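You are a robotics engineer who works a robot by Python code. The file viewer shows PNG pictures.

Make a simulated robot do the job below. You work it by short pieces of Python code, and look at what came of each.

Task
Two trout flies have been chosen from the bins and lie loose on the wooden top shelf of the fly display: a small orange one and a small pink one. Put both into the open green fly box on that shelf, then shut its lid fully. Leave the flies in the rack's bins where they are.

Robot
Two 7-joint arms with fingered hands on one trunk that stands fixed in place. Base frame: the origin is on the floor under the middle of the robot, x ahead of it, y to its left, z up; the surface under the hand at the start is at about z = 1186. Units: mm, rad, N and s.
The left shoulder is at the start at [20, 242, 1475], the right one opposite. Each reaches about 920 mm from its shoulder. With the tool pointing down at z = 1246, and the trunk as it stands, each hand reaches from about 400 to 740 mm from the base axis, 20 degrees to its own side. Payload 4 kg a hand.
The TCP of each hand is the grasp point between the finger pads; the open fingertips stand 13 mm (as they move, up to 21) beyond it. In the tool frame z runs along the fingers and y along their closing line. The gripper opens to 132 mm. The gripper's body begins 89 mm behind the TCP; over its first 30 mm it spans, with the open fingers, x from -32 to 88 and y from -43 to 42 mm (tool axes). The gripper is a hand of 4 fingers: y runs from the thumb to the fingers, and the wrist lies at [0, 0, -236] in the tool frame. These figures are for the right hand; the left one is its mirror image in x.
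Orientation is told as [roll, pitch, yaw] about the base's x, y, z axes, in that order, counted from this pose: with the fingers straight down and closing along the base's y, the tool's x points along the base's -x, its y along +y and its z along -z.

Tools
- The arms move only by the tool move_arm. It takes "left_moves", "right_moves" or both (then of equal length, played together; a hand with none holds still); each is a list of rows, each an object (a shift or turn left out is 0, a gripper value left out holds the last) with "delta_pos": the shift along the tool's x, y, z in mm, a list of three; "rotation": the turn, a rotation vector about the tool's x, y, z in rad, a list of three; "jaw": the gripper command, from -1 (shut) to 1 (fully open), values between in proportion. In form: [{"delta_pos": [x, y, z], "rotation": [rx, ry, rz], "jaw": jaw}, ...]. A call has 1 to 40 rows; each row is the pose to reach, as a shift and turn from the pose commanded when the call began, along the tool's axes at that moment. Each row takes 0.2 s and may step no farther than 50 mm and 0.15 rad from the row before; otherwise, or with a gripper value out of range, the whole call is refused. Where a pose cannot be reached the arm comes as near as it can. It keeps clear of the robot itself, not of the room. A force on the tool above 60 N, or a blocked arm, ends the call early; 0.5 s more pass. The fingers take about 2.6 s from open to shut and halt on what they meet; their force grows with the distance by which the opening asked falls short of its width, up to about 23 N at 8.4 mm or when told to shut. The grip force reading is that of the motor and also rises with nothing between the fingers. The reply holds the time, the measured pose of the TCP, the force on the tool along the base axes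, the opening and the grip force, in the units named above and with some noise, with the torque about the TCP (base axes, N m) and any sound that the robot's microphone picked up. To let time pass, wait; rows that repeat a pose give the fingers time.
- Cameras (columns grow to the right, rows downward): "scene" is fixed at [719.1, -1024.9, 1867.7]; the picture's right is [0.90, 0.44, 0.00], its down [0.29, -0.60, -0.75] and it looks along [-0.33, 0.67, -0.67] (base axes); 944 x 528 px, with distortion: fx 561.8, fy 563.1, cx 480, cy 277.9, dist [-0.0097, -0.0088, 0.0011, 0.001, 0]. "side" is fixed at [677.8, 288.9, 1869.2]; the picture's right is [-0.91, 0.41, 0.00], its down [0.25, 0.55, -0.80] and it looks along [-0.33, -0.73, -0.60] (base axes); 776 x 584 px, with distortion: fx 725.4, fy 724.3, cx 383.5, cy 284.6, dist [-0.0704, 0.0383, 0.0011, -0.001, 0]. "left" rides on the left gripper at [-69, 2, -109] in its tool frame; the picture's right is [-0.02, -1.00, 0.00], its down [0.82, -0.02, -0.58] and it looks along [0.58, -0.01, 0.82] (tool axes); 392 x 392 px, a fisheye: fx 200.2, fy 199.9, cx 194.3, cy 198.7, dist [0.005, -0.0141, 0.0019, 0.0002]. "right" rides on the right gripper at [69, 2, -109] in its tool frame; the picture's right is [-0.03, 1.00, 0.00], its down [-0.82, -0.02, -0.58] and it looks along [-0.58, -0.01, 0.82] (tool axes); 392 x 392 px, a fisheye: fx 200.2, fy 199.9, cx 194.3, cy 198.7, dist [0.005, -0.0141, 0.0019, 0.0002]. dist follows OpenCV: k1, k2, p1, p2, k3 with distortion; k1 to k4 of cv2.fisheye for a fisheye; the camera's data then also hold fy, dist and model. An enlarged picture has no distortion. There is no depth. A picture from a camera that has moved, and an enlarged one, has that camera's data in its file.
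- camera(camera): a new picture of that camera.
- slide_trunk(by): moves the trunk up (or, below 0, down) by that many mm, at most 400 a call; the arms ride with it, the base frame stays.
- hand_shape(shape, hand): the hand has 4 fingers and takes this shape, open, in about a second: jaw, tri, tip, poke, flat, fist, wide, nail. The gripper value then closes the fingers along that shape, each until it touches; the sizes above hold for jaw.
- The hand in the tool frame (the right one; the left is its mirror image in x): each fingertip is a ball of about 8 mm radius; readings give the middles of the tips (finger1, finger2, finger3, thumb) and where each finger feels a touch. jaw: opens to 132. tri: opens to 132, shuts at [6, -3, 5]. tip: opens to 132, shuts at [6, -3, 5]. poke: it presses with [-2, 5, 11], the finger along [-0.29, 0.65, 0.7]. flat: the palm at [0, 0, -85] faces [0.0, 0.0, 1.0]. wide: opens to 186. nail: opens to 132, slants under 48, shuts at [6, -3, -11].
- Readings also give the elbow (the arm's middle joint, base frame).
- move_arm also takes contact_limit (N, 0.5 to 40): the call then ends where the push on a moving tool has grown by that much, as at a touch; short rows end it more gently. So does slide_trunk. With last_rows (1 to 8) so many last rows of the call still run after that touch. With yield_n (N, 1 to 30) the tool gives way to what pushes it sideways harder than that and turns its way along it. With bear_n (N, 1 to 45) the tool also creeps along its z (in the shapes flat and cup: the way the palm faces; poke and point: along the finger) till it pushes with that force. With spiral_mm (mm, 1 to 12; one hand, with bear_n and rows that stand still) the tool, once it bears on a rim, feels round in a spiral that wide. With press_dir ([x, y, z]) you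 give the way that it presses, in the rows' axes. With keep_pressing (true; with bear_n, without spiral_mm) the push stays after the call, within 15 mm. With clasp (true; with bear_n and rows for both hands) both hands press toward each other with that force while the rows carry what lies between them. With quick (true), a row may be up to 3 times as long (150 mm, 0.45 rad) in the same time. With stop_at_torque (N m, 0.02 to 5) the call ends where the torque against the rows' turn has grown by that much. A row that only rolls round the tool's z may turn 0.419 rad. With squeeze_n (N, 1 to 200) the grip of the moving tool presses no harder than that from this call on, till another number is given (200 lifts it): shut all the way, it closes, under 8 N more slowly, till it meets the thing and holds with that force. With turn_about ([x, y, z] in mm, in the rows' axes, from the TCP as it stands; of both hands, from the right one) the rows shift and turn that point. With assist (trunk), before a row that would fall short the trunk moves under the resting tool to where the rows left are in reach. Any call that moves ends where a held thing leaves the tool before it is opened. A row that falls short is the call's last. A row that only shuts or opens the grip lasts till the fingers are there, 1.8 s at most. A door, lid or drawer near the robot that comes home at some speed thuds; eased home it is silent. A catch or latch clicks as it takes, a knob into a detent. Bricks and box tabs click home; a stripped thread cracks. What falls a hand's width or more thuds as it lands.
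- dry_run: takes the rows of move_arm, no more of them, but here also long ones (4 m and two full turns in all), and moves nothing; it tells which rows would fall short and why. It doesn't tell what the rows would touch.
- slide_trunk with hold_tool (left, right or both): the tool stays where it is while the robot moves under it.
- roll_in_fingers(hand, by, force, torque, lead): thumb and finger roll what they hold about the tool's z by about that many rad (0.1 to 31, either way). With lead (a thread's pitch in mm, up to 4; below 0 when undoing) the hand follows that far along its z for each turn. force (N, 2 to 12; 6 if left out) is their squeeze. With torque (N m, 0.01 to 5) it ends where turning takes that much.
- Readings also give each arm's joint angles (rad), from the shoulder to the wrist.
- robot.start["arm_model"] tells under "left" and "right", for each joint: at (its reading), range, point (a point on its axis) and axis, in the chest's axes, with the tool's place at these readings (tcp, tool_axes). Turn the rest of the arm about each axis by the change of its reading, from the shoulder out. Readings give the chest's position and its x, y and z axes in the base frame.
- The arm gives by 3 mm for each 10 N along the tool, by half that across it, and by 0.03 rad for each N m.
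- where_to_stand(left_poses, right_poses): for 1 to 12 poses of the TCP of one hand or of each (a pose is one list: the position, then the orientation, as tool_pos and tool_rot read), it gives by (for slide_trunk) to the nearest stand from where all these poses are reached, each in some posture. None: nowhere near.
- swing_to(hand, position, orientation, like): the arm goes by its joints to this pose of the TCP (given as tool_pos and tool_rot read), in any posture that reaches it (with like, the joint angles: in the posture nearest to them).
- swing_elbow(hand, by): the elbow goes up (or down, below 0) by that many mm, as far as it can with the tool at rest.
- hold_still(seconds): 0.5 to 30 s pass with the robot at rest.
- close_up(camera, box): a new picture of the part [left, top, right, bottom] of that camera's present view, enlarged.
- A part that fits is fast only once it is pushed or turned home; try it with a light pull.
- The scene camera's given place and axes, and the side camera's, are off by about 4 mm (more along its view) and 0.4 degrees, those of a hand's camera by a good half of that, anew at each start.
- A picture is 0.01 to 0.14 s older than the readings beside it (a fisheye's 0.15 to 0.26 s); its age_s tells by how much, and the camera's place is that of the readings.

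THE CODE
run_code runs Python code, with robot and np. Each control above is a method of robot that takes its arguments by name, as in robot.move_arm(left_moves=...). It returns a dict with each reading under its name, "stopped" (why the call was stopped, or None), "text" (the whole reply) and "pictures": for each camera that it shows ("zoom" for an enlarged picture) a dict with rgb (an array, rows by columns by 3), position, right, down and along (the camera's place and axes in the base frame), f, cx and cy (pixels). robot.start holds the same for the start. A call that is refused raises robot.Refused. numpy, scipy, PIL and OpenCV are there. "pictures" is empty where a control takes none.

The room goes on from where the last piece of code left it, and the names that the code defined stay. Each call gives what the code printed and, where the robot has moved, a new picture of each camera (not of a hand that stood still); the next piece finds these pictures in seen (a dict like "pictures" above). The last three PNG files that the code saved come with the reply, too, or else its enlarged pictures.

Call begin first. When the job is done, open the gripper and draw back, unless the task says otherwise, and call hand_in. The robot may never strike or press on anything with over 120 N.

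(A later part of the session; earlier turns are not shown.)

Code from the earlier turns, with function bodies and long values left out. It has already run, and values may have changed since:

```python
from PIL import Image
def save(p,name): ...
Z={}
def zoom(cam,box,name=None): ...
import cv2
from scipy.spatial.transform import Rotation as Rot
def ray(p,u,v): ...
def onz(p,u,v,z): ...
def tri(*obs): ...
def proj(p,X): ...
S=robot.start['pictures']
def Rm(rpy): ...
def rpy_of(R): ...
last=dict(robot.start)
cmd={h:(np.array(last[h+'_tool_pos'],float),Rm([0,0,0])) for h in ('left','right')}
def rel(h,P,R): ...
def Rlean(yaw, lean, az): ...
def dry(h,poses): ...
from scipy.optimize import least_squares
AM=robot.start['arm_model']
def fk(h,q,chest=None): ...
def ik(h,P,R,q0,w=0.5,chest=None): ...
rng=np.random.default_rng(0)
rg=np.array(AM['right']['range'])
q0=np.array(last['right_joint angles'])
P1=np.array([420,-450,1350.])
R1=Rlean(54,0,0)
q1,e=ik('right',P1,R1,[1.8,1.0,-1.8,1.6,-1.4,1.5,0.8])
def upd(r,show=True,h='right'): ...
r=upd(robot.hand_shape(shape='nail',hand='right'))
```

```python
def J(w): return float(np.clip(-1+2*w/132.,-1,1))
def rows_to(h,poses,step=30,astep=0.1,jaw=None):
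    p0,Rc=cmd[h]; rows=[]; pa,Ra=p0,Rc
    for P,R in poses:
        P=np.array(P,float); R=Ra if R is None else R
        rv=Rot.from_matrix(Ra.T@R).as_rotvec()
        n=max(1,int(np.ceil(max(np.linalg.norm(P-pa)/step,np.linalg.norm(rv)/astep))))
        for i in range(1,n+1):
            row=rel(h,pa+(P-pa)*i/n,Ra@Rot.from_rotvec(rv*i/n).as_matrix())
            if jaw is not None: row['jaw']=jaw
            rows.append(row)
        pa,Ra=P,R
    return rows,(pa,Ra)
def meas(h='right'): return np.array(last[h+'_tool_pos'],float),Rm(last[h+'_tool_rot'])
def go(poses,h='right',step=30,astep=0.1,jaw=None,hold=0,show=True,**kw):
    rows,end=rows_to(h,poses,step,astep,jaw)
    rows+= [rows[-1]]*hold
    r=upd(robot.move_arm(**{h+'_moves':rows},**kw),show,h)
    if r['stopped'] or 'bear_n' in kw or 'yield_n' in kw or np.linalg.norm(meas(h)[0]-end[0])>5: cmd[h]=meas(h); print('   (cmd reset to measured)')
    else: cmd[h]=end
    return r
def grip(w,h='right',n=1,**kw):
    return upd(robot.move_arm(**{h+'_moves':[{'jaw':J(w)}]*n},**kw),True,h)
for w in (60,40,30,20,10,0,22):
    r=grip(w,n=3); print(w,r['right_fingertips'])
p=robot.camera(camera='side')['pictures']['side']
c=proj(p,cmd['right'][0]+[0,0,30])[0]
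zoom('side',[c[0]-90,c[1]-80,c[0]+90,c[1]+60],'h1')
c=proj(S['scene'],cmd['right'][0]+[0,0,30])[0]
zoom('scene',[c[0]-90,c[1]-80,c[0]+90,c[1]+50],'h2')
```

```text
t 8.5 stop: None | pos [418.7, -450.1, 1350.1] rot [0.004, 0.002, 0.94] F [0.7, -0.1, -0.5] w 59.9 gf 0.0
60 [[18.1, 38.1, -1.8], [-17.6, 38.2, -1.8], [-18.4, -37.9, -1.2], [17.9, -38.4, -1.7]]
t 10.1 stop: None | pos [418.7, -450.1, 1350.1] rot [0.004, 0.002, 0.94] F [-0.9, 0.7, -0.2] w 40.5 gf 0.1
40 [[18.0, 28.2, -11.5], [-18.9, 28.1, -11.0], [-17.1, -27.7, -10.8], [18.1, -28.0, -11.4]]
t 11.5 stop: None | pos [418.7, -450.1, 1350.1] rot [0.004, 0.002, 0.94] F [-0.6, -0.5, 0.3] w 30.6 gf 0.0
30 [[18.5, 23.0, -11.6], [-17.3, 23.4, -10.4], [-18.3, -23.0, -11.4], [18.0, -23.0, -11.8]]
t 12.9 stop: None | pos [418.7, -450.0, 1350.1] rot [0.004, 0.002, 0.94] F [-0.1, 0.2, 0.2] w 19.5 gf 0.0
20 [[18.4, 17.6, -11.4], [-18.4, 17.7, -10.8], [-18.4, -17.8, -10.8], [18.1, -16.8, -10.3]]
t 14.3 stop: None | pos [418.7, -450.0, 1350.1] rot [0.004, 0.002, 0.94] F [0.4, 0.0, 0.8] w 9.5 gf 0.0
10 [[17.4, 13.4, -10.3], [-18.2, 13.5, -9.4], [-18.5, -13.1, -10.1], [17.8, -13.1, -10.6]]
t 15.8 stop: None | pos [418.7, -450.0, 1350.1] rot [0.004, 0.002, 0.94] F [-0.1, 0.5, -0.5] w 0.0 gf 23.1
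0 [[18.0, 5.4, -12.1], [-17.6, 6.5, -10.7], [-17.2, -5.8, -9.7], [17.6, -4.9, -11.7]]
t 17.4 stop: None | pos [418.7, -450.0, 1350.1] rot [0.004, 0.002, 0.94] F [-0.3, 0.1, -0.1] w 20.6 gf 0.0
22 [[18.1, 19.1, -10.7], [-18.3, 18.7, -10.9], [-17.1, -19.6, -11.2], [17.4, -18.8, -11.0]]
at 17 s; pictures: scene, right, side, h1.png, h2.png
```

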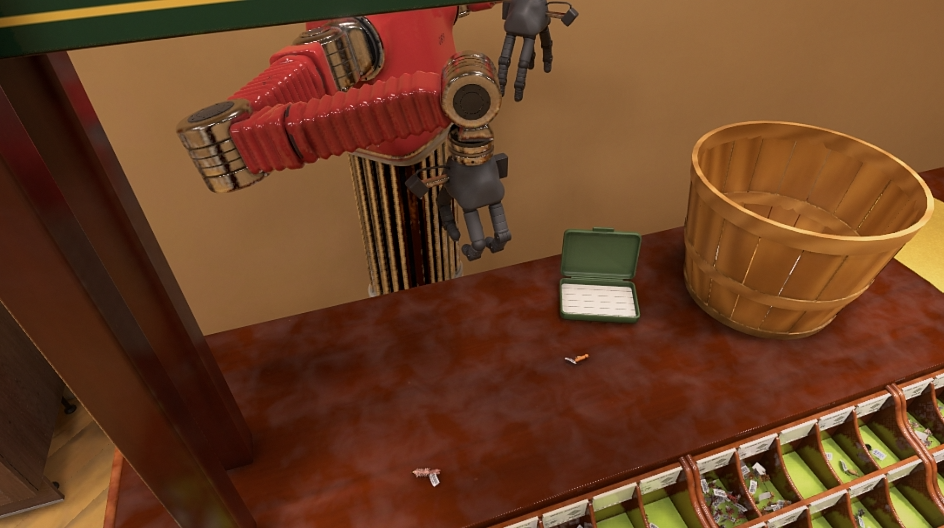

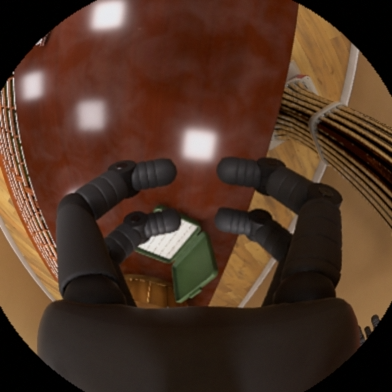

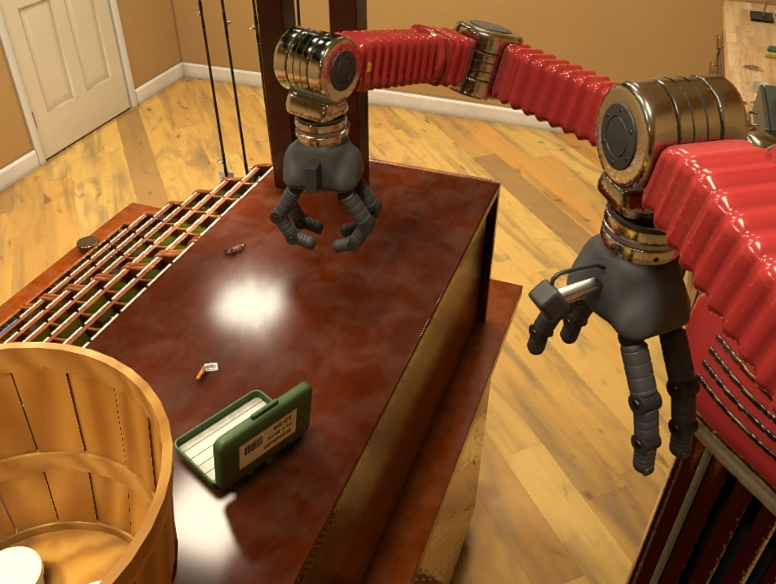

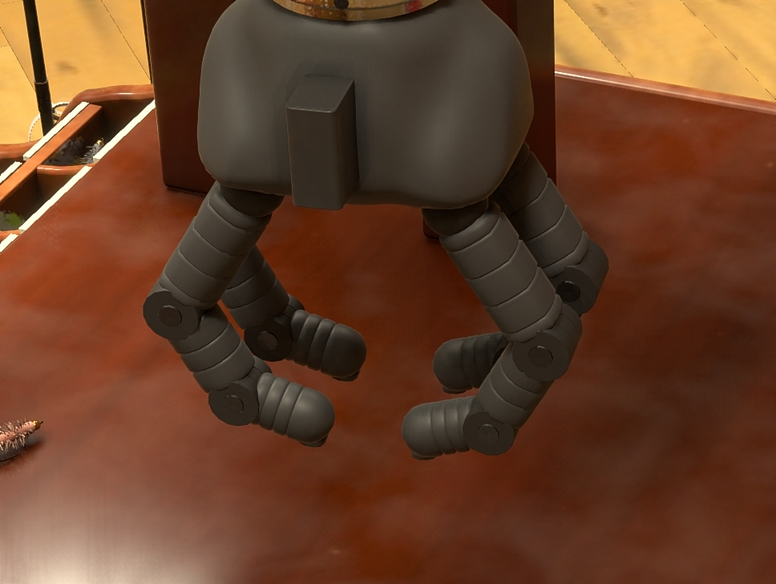

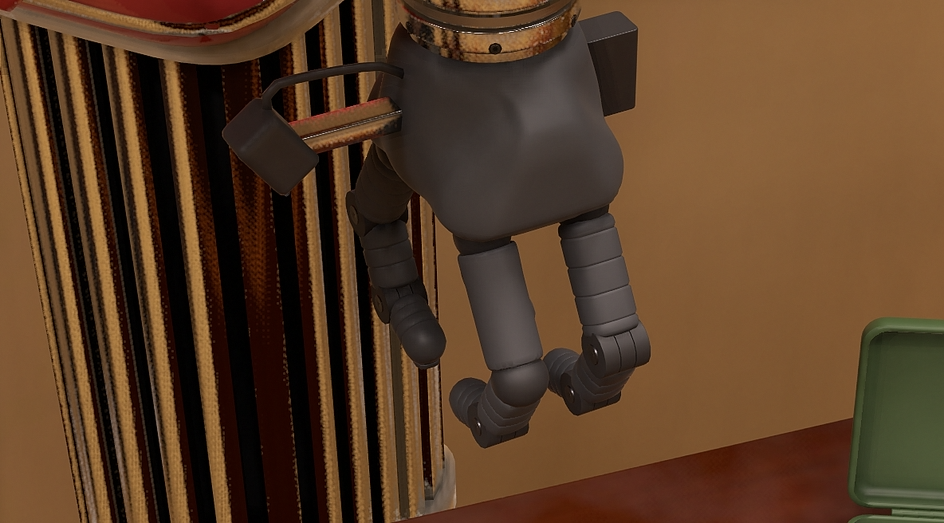

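```python
# basket rim: fit circle from both cameras
ps=[(692,160),(705,135),(760,122),(830,137),(890,163),(925,190),(932,210),(915,235),(860,243),(790,234),(730,208),(700,182)]
pd_=[(20,343),(70,346),(120,368),(158,405),(173,460),(168,520),(150,570)]
def res(x):
    out=[]
    for p,L in ((S['scene'],ps),(S['side'],pd_)):
        for u,v in L:
            X=onz(p,u,v,x[3]); out.append(np.hypot(X[0]-x[0],X[1]-x[1])-x[2])
    return out
s=least_squares(res,[850,-150,180,1380]);print('basket',s.x,np.abs(s.fun).max())
OR=np.array([612.3,-448.8,1186])
Ro=Rlean(234,0,0)
T=OR-18*Ro[:,0]
print(T)
print(dry('right',[([480,-470,1330],Rlean(144,0,0)),([560,-480,1300],Ro),([T[0],T[1],1240],Ro),([T[0],T[1],1186],Ro),([T[0],T[1],1260],Ro),([605,-400,1260],Rlean(111,0,0)),([600,-320,1260],Rlean(111,0,0)),([600,-320,1200],Rlean(111,0,0))]))
```

```text
basket [ 837.66 -150.39  167.31 1418.9 ] 10.251355701889821
[ 601.72 -463.36 1186.  ]
every row is in reach
right fingertips at the last pose, as now bent (base frame): [[589.0, -344.0, 1211.0], [576.0, -310.0, 1211.0], [611.0, -296.0, 1211.0], [624.0, -330.0, 1211.0]]
at 17 s; pictures: scene, side
```

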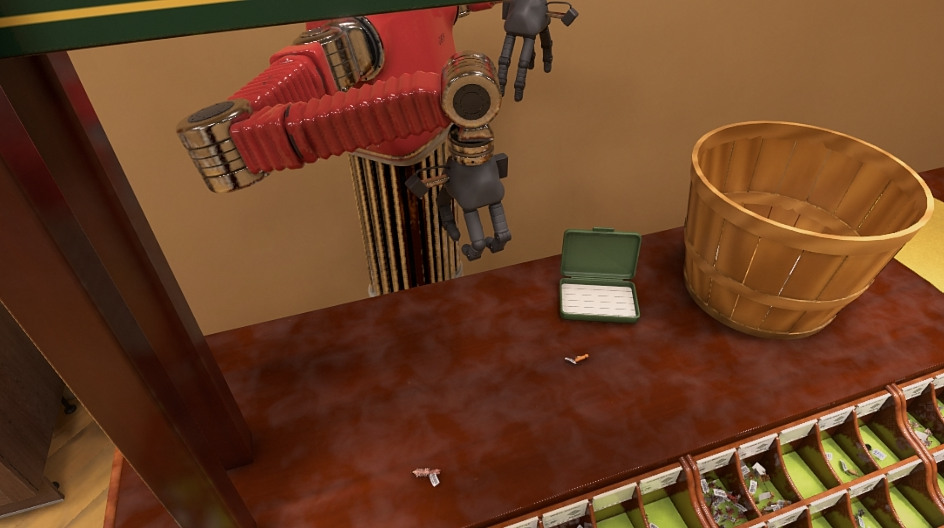

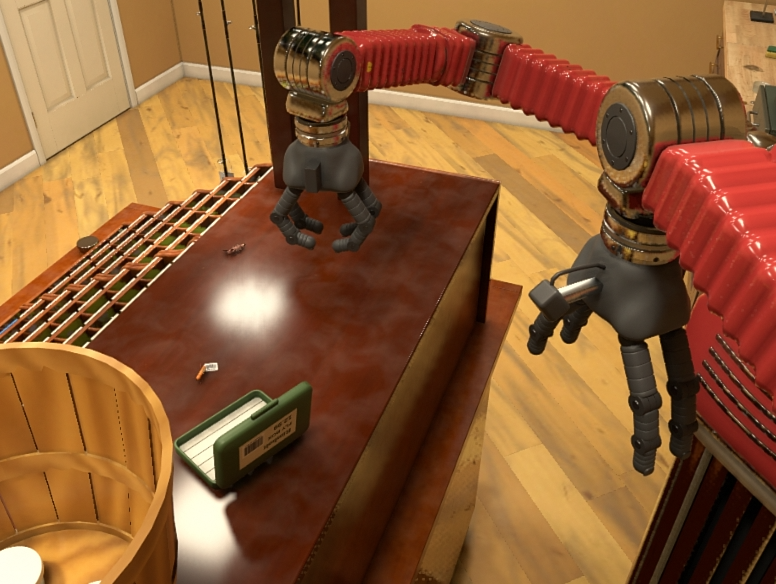

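```python
r=go([([480,-480,1320],Rlean(144,0,0)),([560,-490,1290],Ro)],astep=0.12)
print(r['right_joint angles'],r['right_elbow'])
r=go([([T[0],T[1],1240],Ro)],step=20,hold=2)
print(r['right_joint angles'],r['right_elbow'])
def zat(cam,X,half,name):
    p=robot.camera(camera=cam)['pictures'][cam]
    c=proj(p,X)[0]; H,W=p['rgb'].shape[:2]
    hx=half; hy=half*H/W
    c=np.array([np.clip(c[0],hx,W-hx),np.clip(c[1],hy,H-hy)])
    return zoom(cam,[c[0]-hx,c[1]-hy,c[0]+hx,c[1]+hy],name)
zat('right',OR+[0,0,6],40,'r_or1')
print({a:b for a,b in Z['r_or1'].items() if a!='rgb'})
```

```text
t 23.5 stop: None | pos [562.3, -491.3, 1291.8] rot [-0.003, 0.0, -2.195] F [0.3, -0.1, 0.2] w 20.6 gf 0.0
[1.6, 1.004, -1.496, 1.199, -1.59, 1.67, -2.32] [235.3, -524.1, 1498.0]
t 25.0 stop: None | pos [601.1, -464.1, 1240.5] rot [-0.003, -0.001, -2.198] F [1.0, 0.0, -0.4] w 20.6 gf 0.1
[1.52, 0.853, -1.51, 1.025, -1.609, 1.576, -2.346] [277.5, -487.8, 1478.7]
{'position': array([ 645.3, -409.7, 1348.6]), 'right': array([ 0.79, -0.61, -0.  ]), 'down': array([-0.49, -0.65,  0.58]), 'along': array([-0.35, -0.46, -0.82]), 'f': 857.7, 'cx': 211.8, 'cy': 481.0, 'age_s': 0.2}
at 25 s; pictures: scene, right, side, r_or1.png
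```

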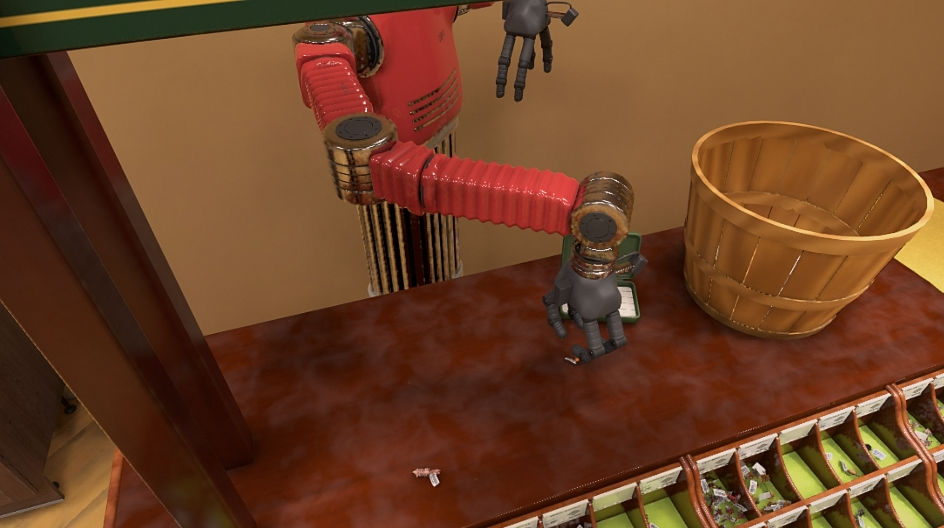

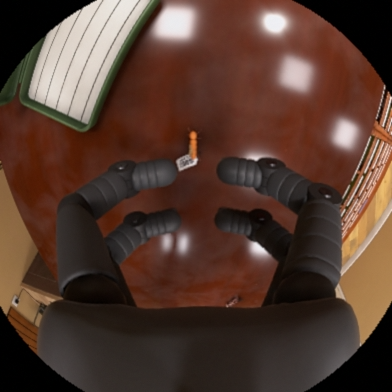

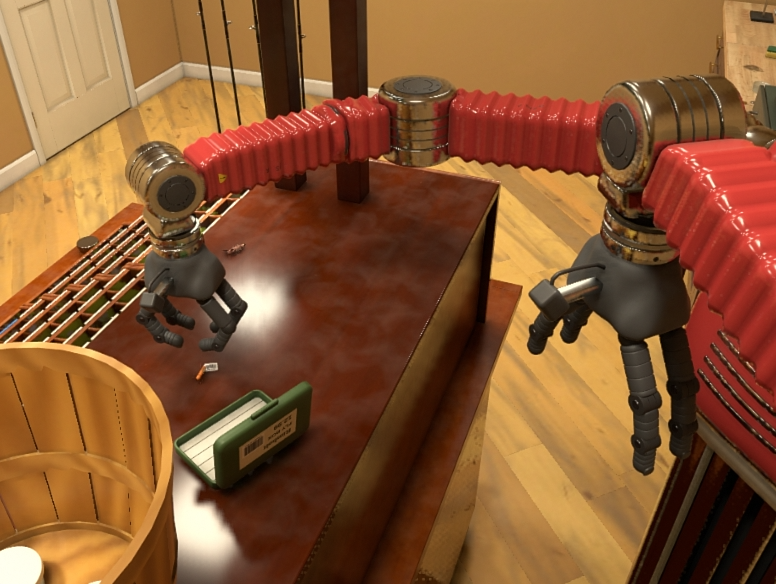

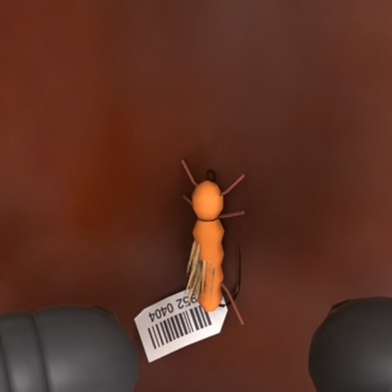

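```python
P=cmd['right'][0].copy()
go([(P+45*Ro[:,0]+[0,0,-15],Ro)],step=20,hold=3)
zat('right',OR+[0,0,6],33,'r_or2')
go([(P-45*Ro[:,0]+[0,0,-20],Ro)],step=20,hold=3)
zat('right',OR+[0,0,6],33,'r_or3')
zat('side',OR+[0,0,6],50,'d_or3')
```

```text
t 26.2 stop: None | pos [628.6, -427.1, 1223.7] rot [-0.003, -0.001, -2.198] F [-0.7, 1.0, -0.6] w 20.6 gf 0.1
t 27.9 stop: None | pos [576.6, -499.1, 1221.2] rot [-0.003, -0.001, -2.198] F [-0.9, -0.8, -0.2] w 20.6 gf 0.1
at 28 s; pictures: scene, right, side, r_or2.png, r_or3.png, d_or3.png
```

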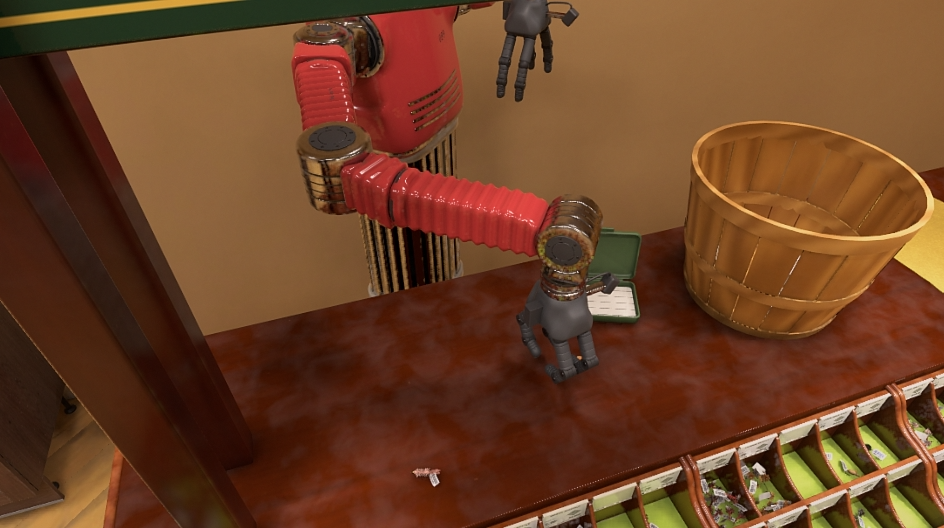

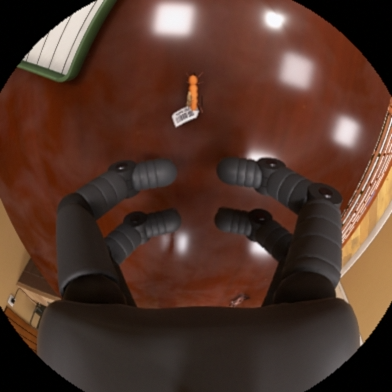

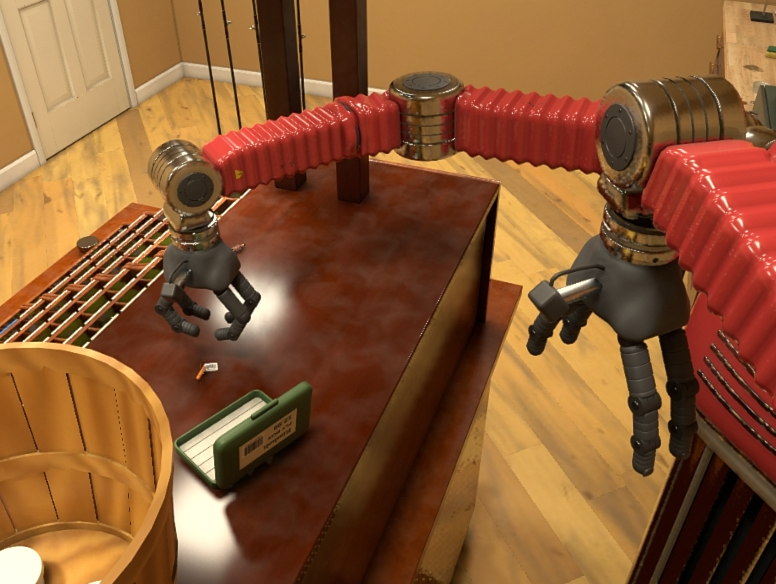

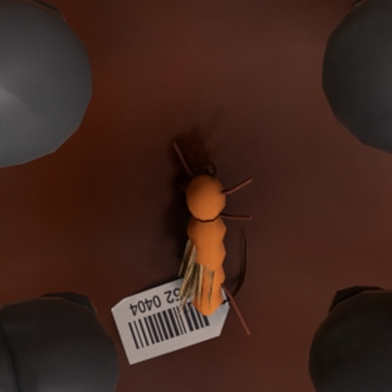

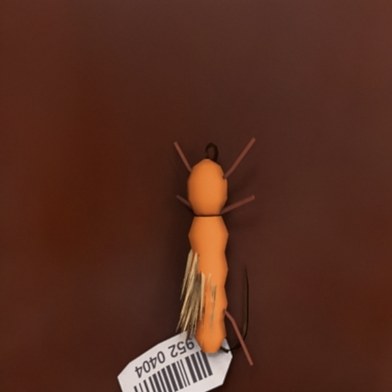

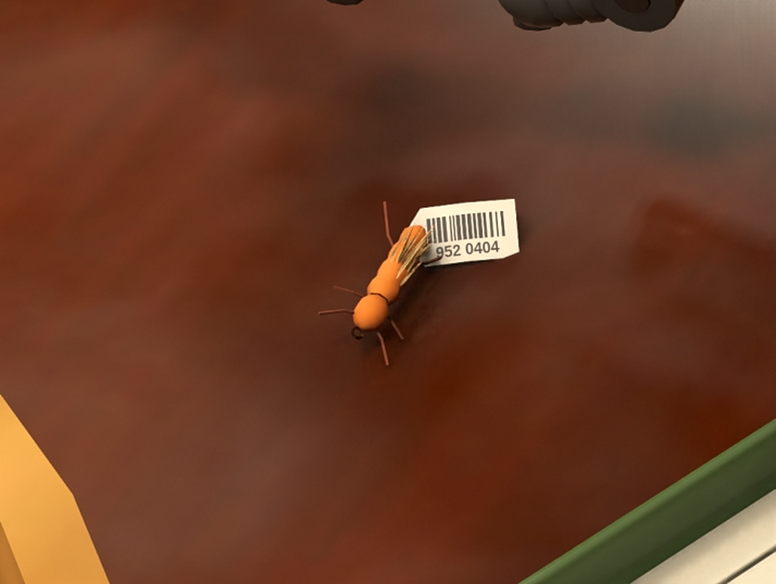

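```python
a,b,c=Z['r_or1'],Z['r_or2'],Z['r_or3']
head=tri((a,207,200),(b,206,197),(c,208,187));print('head',head)
tail=tri((a,210,300),(b,208,304),(c,211,340));print('tail',tail)
print('eye',tri((a,211,174),(b,210,168),(c,211,151)))
print('hookpt',tri((a,238,244),(b,242,226),(c,246,264)))
print('tag near',tri((a,135,318),(b,111,308),(c,118,376)))
print('tag far',tri((a,150,363),(b,130,364)))
print('leg',tri((a,243,324),(b,249,334),(c,252,365)))
p=seen['right'] if 'right' in seen else None
Pm,Rr=meas()
tips=np.array(last['right_fingertips'])
pp=robot.camera(camera='right')['pictures']['right']
z=zoom('right',[130,130,270,270],'tips')
im=np.array(z['rgb']).copy()
for t in tips:
    X=Pm+Rr@t; u,v=proj(z,X)[0]; rad=8*z['f']/((X-z['position'])@z['along'])
    cv2.circle(im,(int(round(u)),int(round(v))),int(round(rad)),(0,255,0),1); print(t,u,v,rad)
Image.fromarray(im).resize((784,784),Image.LANCZOS).save('tips.png')
```

```text
head (array([ 615.91, -446.05, 1197.06]), [0.06, 0.23, 0.25])
tail (array([ 604.73, -461.43, 1197.18]), [0.25, 0.26, 0.24])
eye (array([ 618.81, -443.16, 1195.8 ]), [0.14, 0.24, 0.1])
hookpt (array([ 614.34, -457.46, 1190.16]), [0.43, 0.4, 0.35])
tag near (array([ 588.63, -457.54, 1190.05]), [0.17, 0.33, 0.16])
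tag far (array([ 586.41, -465.25, 1194.95]), [0.24, 0.24])
leg (array([ 607.84, -467.48, 1200.86]), [0.07, 0.26, 0.2])
[ 18.1  19.1 -10.7] 265.11042211099596 117.60115483416062 37.10322794933828
[-18.3  18.7 -10.9] 253.2160746016649 245.78096953715118 31.18972976873859
[-17.1 -19.6 -11.2] 103.56924165194738 245.9104873718125 31.29666568339968
[ 17.4 -18.8 -11. ] 89.98416094310517 125.08287911268776 36.887053712424795
at 28 s; pictures: tips.png
```

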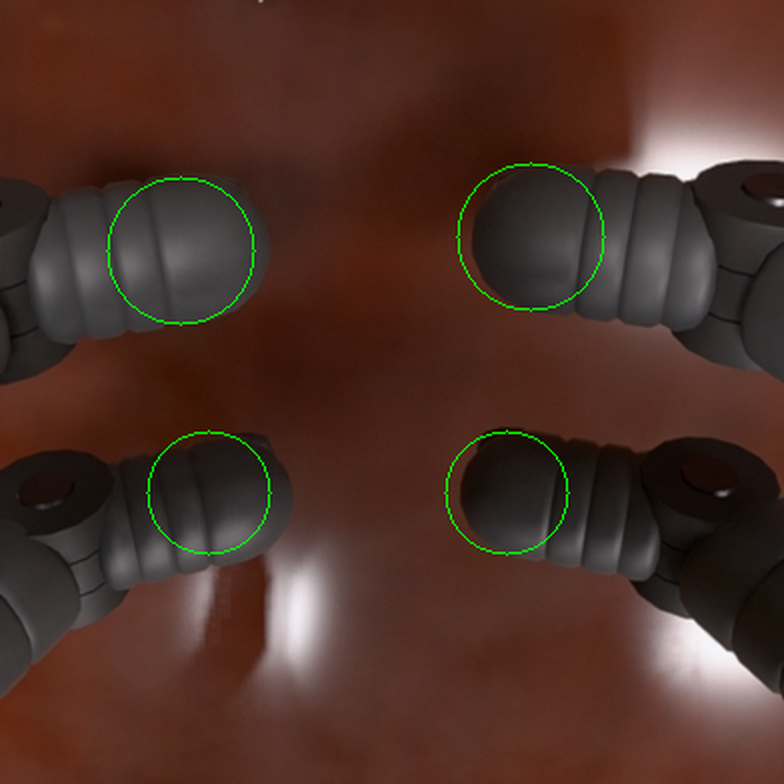

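```python
G=np.array([610.1,-452.3,1186]); T=G-18*Ro[:,0]
go([([T[0],T[1],1220],Ro),([T[0],T[1],1203],Ro)],step=12,hold=3)
print(T,meas()[0]-cmd['right'][0])
zat('right',G+[0,0,11],45,'r_or4')
zat('side',G+[0,0,11],50,'d_or4')
zat('scene',G+[0,0,11],55,'s_or4')
```

```text
t 29.8 stop: None | pos [599.4, -467.5, 1202.0] rot [-0.002, -0.001, -2.198] F [-0.3, -0.1, -0.1] w 20.6 gf 0.2
[ 599.52 -466.86 1186.  ] [-0.12 -0.64 -1.  ]
at 30 s; pictures: scene, right, side, r_or4.png, d_or4.png, s_or4.png
```

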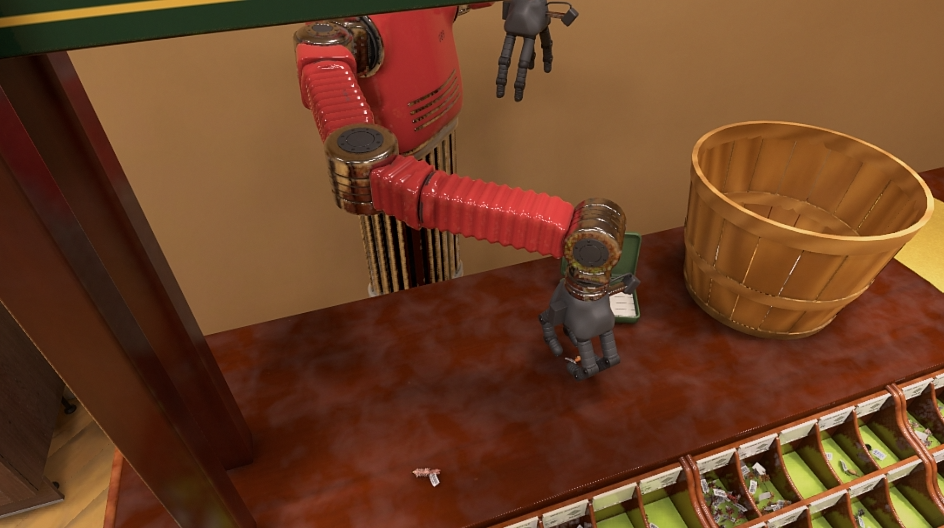

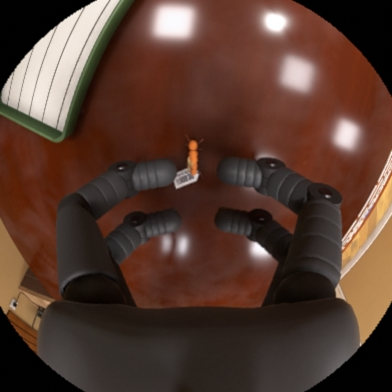

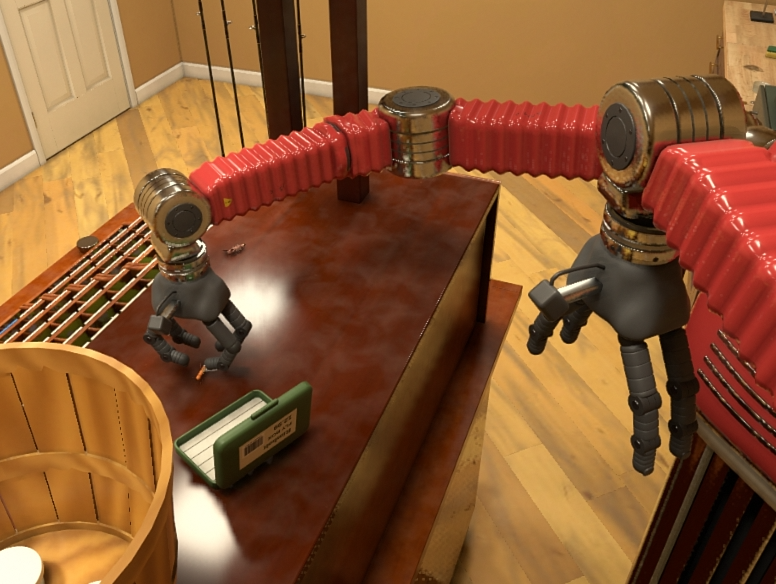

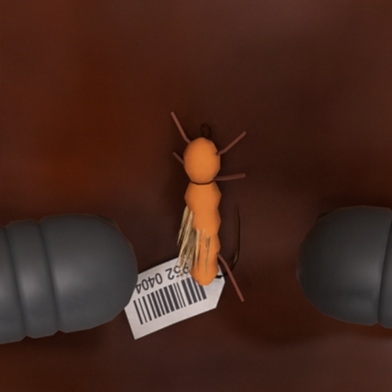

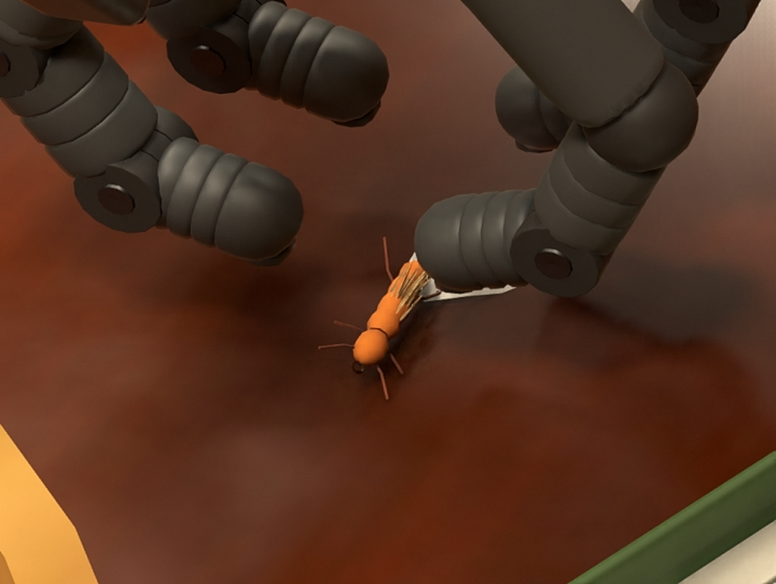

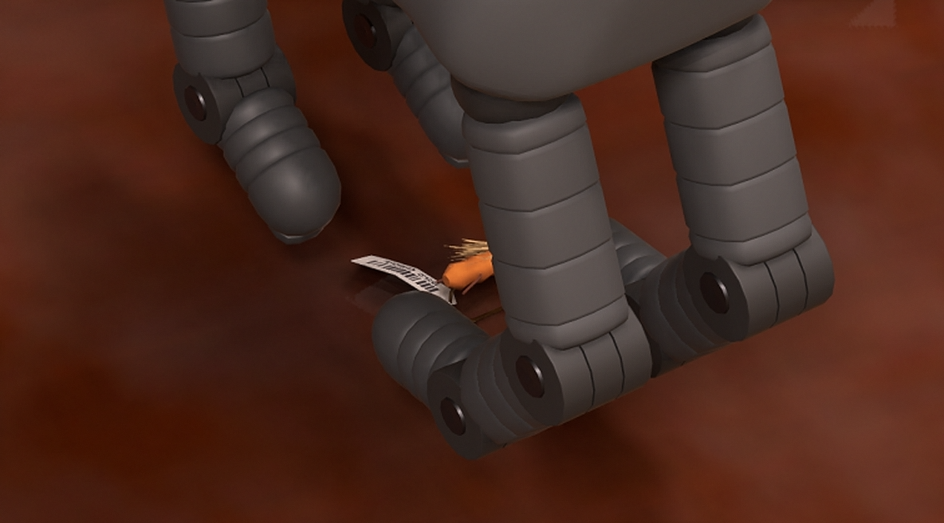

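```python
T=T-0.7*Ro[:,1]+0.5*Ro[:,0]
r=go([([T[0],T[1],1192],Ro)],step=4,contact_limit=3)
r=upd(robot.move_arm(right_moves=[{}]*6,bear_n=3)); cmd['right']=meas()
print(r['text'])
zat('right',G+[0,0,11],45,'r_or5')
zat('side',G+[0,0,11],50,'d_or5')
```

```text
t 31.1 stop: None | pos [600.2, -466.0, 1190.8] rot [-0.003, -0.001, -2.198] F [0.1, -0.1, 0.6] w 20.6 gf 0.1
t 32.5 stop: None | pos [599.0, -466.9, 1184.4] rot [-0.002, -0.001, -2.198] F [0.6, -0.2, 0.2] w 20.6 gf 0.0
t: 32.5
left_tool_pos: [326.0, -32.1, 1429.0]
left_tool_rot: [0.001, 0.002, -0.001]
left_contact_force: [0.2, -0.2, 0.5]
left_mean force: [0.06, 0.0, 0.08]
left_ft_torque: [0.02, 0.0, 0.02]
left_grip_width: 132.2
left_grip_force: 0.1
left_shape: jaw
left_fingertips: [[-18.1, 74.4, 5.8], [18.4, 73.5, 5.4], [17.7, -74.0, 4.4], [-18.1, -74.3, 5.4]]
left_joint angles: [1.824, 0.199, -1.293, 1.897, -1.223, 1.789, 0.201]
left_elbow: [363.3, 284.6, 1586.6]
right_tool_pos: [599.0, -466.9, 1184.4]
right_tool_rot: [-0.002, -0.001, -2.198]
right_contact_force: [0.6, -0.2, 0.2]
right_mean force: [-0.14, -0.13, -0.3]
right_ft_torque: [0.02, 0.01, 0.02]
right_grip_width: 20.6
right_grip_force: 0.0
right_shape: nail
right_fingertips: [[18.1, 19.1, -10.7], [-18.3, 18.7, -10.9], [-17.1, -19.6, -11.2], [17.4, -18.8, -11.0]]
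right_joint angles: [1.424, 0.853, -1.506, 1.016, -1.628, 1.482, -2.354]
right_elbow: [271.1, -488.3, 1453.7]
right joints allow a turn about the tool's z of: [5.236, -0.524]
trunk travel left (down, up): [-715.0, 41.0]
chest position: [1.7, 0.5, 1487.8]
chest axes: [[1.0, 0.0, -0.0015], [0.0, 1.0, 0.0001], [0.0015, -0.0001, 1.0]]
at 33 s; pictures: scene, right, side, r_or5.png, d_or5.png
```

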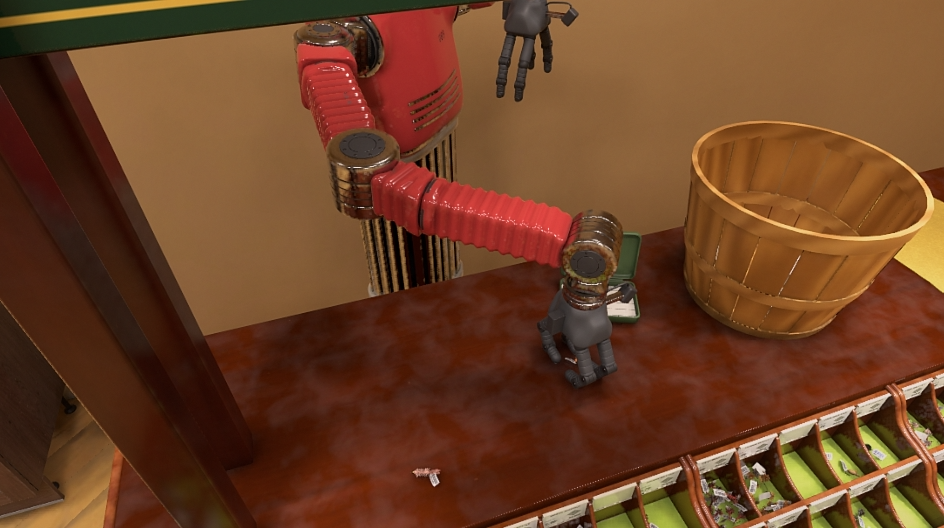

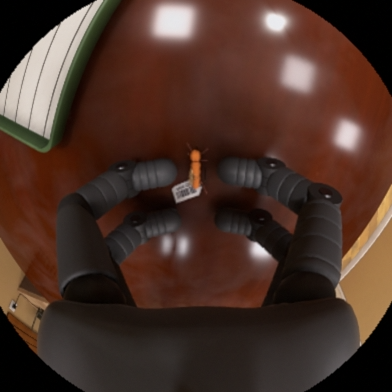

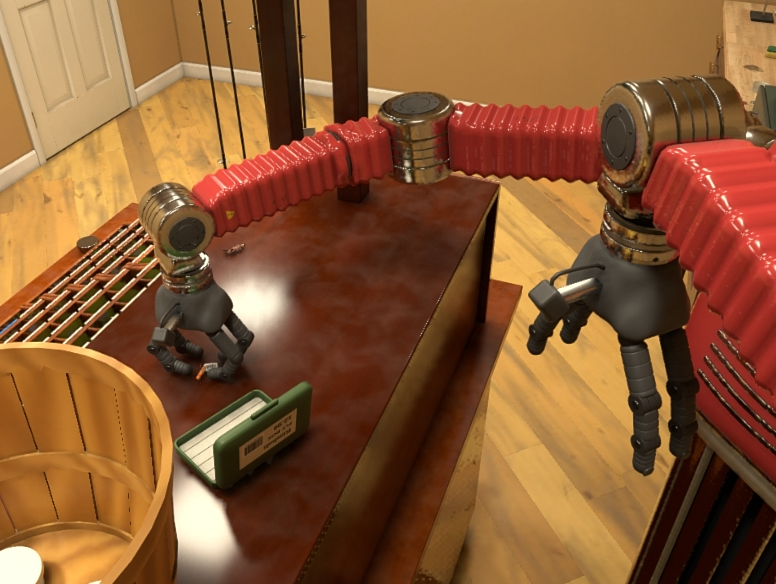

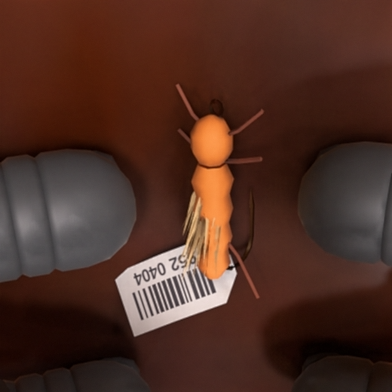

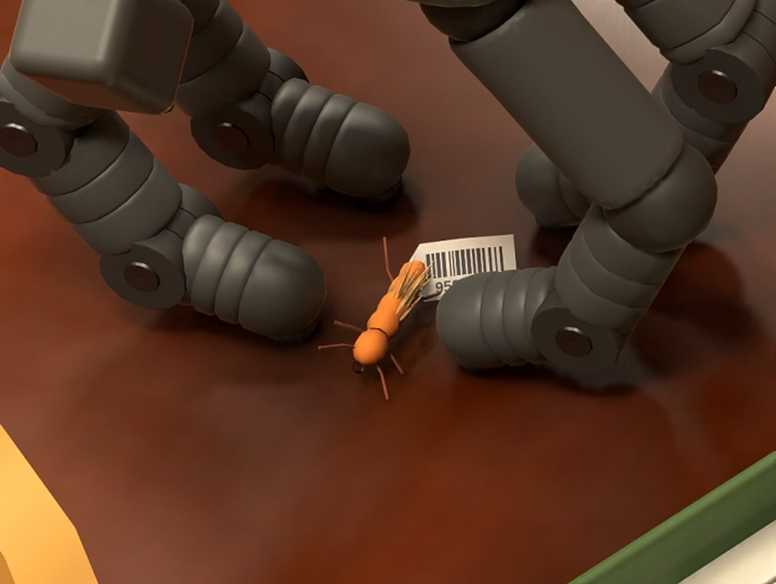

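```python
r=upd(robot.move_arm(right_moves=[{}]*4+[{'jaw':-1}]*10,bear_n=3,squeeze_n=5)); cmd['right']=meas()
print('\n'.join(l for l in r['text'].split('\n') if not l.startswith('left')))
zat('right',G+[0,0,11],45,'r_or6')
zat('side',G+[0,0,11],50,'d_or6')
```

```text
t 35.5 stop: None | pos [599.7, -465.8, 1182.0] rot [-0.002, 0.0, -2.198] F [0.3, -1.5, 3.7] w 3.4 gf 5.0
   >> right_touch: [[18.0, 5.4, -9.1], -, -, [17.7, -8.0, -8.9]]
t: 35.5
right_tool_pos: [599.7, -465.8, 1182.0]
right_tool_rot: [-0.002, 0.0, -2.198]
right_contact_force: [0.3, -1.5, 3.7]
right_mean force: [-0.09, -0.1, 2.68]
right_ft_torque: [0.05, -0.03, -0.02]
right_grip_width: 3.4
right_grip_force: 5.0
right_shape: nail
right_fingertips: [[18.2, 9.5, -11.1], [-17.8, 5.9, -12.4], [-18.0, -6.4, -12.2], [18.0, -11.1, -11.1]]
right_touch: [[18.0, 5.4, -9.1], -, -, [17.7, -8.0, -8.9]]
right_joint angles: [1.419, 0.855, -1.504, 1.018, -1.627, 1.477, -2.353]
right_elbow: [273.3, -487.8, 1451.8]
right joints allow a turn about the tool's z of: [5.236, -0.524]
trunk travel left (down, up): [-715.0, 41.0]
chest position: [1.3, 0.6, 1487.8]
chest axes: [[1.0, 0.0, -0.0012], [0.0, 1.0, 0.0], [0.0012, 0.0, 1.0]]
at 36 s; pictures: scene, right, side, r_or6.png, d_or6.png
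```

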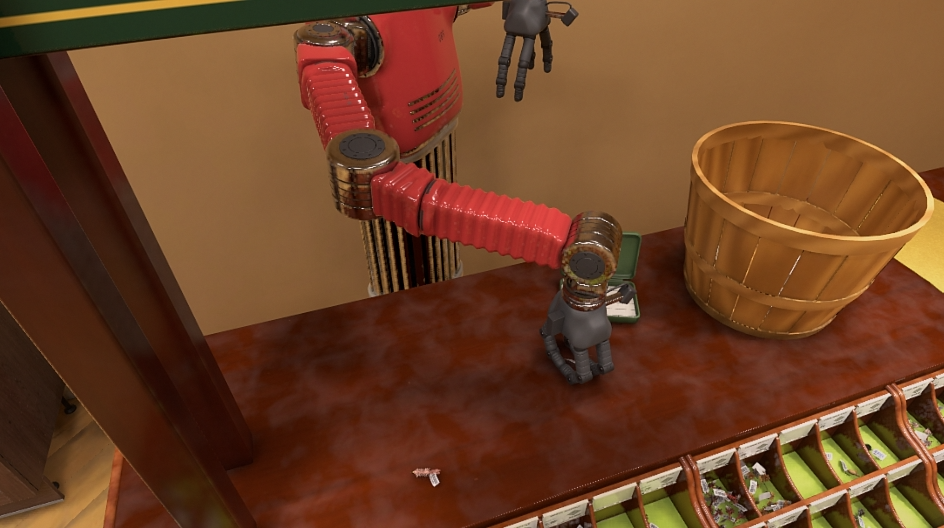

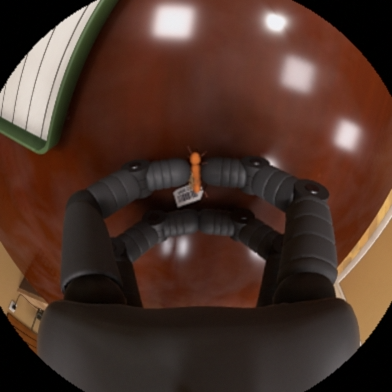

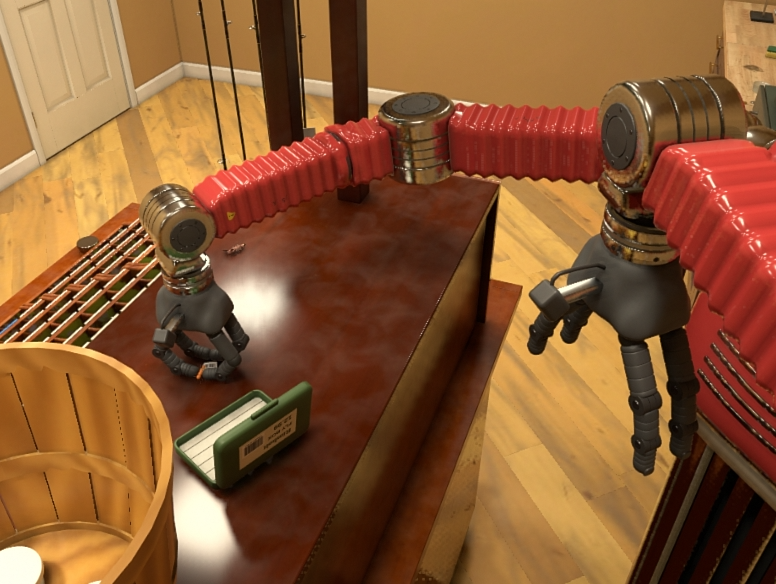

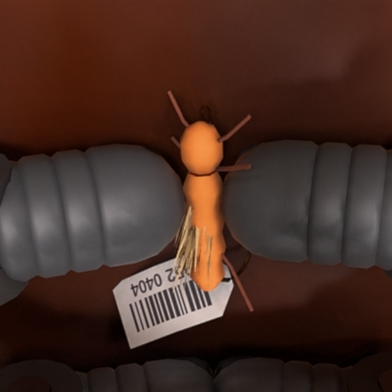

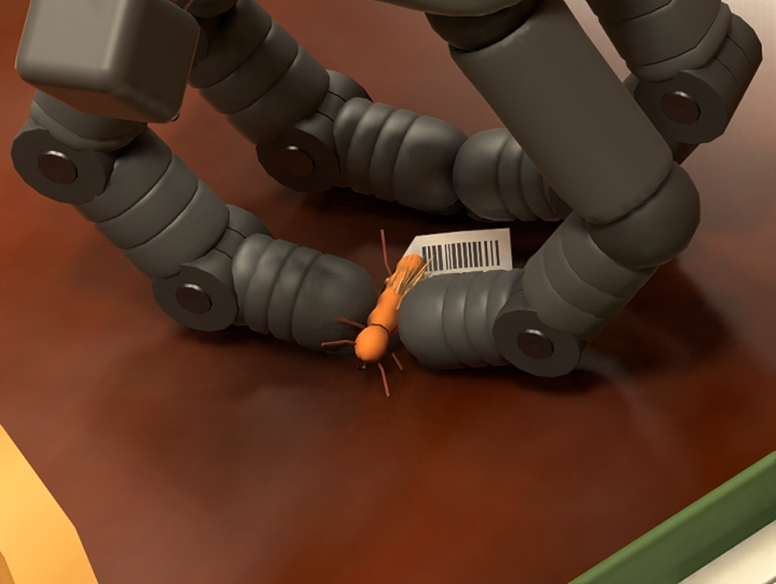

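```python
P=cmd['right'][0]
r=go([([P[0],P[1],1245],Ro)],step=8,hold=2)
zat('right',meas()[0]+Ro@[18,0,-11],45,'r_or7')
zat('side',meas()[0]+Ro@[18,0,-11],50,'d_or7')
```

```text
t 37.6 stop: None | pos [600.9, -466.3, 1246.2] rot [-0.002, -0.001, -2.198] F [-0.4, 0.0, -0.9] w 2.9 gf 4.6
   >> right_touch: [[18.1, 4.0, -10.1], -, -, [18.5, -4.6, -10.1]]
at 38 s; pictures: scene, right, side, r_or7.png, d_or7.png
```

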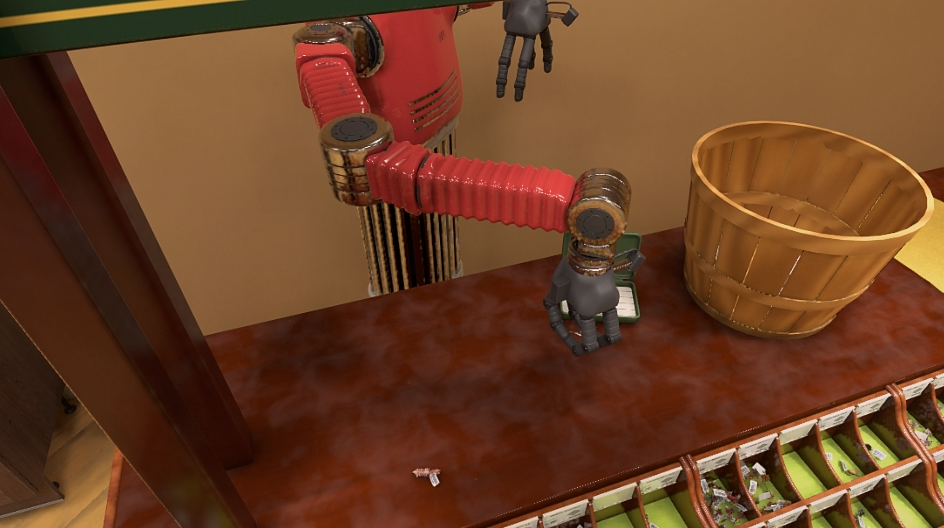

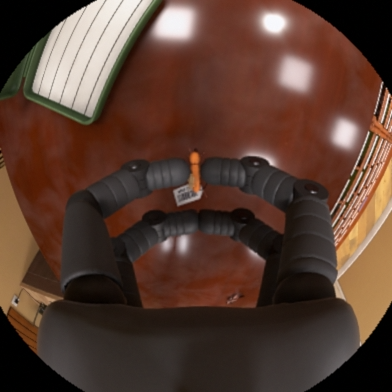

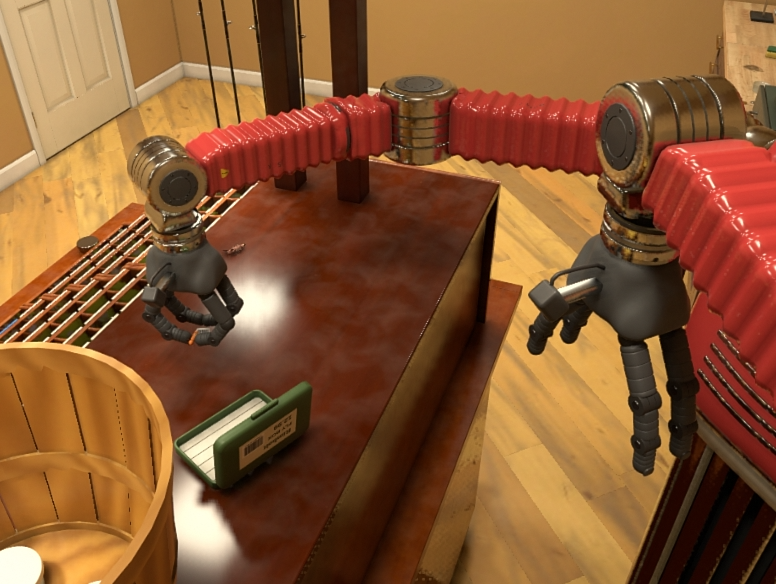

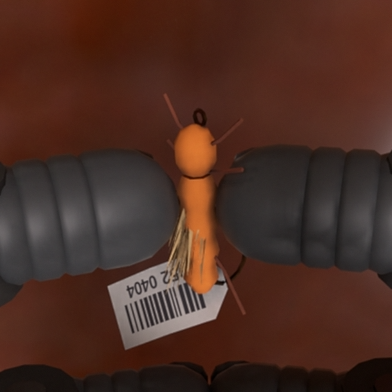

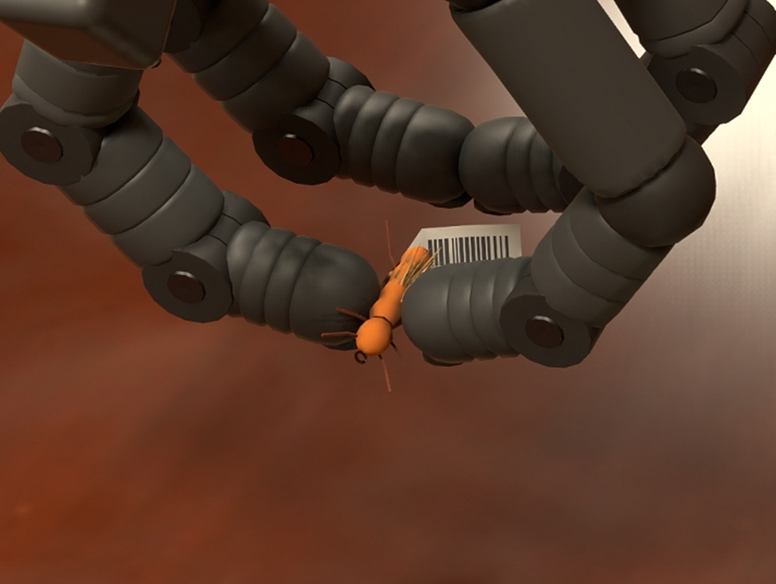

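```python
off=np.array([-3.7,-4.4,0])
for n,uv in dict(BL=(274,275),BR=(600,290),FR=(627,450),FL=(276,428)).items(): print(n,onz(Z['s_box'],*uv,1207)+off)
print('slit L end',tri((Z['s_box'],286,396),(Z['d_box'],465,148)), 'R',tri((Z['s_box'],602,413),(Z['d_box'],134,362)))
print('slit L end alt',tri((Z['s_box'],290,424),(Z['d_box'],465,148)), 'R',tri((Z['s_box'],605,440),(Z['d_box'],134,362)))
Rb=Rlean(111.3,0,0)
r=go([([612,-430,1255],Rlean(170,0,0)),([622,-390,1255],Rb)],step=15,astep=0.1,hold=3)
zoom('right',[70,130,330,330],'r_box1')
```

```text
BL [ 519.7  -303.12 1207.  ]
BR [ 640.53 -254.59 1207.  ]
FR [ 672.09 -338.44 1207.  ]
FL [ 549.95 -384.82 1207.  ]
slit L end (array([ 551.54, -359.12, 1203.43]), [1.17, 1.17]) R (array([ 662.54, -315.97, 1204.36]), [0.3, 0.3])
slit L end alt (array([ 553.23, -365.31, 1196.35]), [1.81, 1.81]) R (array([ 664.5 , -322.25, 1197.29]), [1.81, 1.81])
t 42.9 stop: None | pos [622.2, -390.4, 1253.7] rot [-0.001, 0.004, 1.941] F [0.1, 0.0, 0.2] w 3.3 gf 5.2
   >> right_touch: [[17.2, 4.7, -10.3], -, -, [18.5, -5.4, -10.5]]
at 43 s; pictures: scene, right, side, r_box1.png
```

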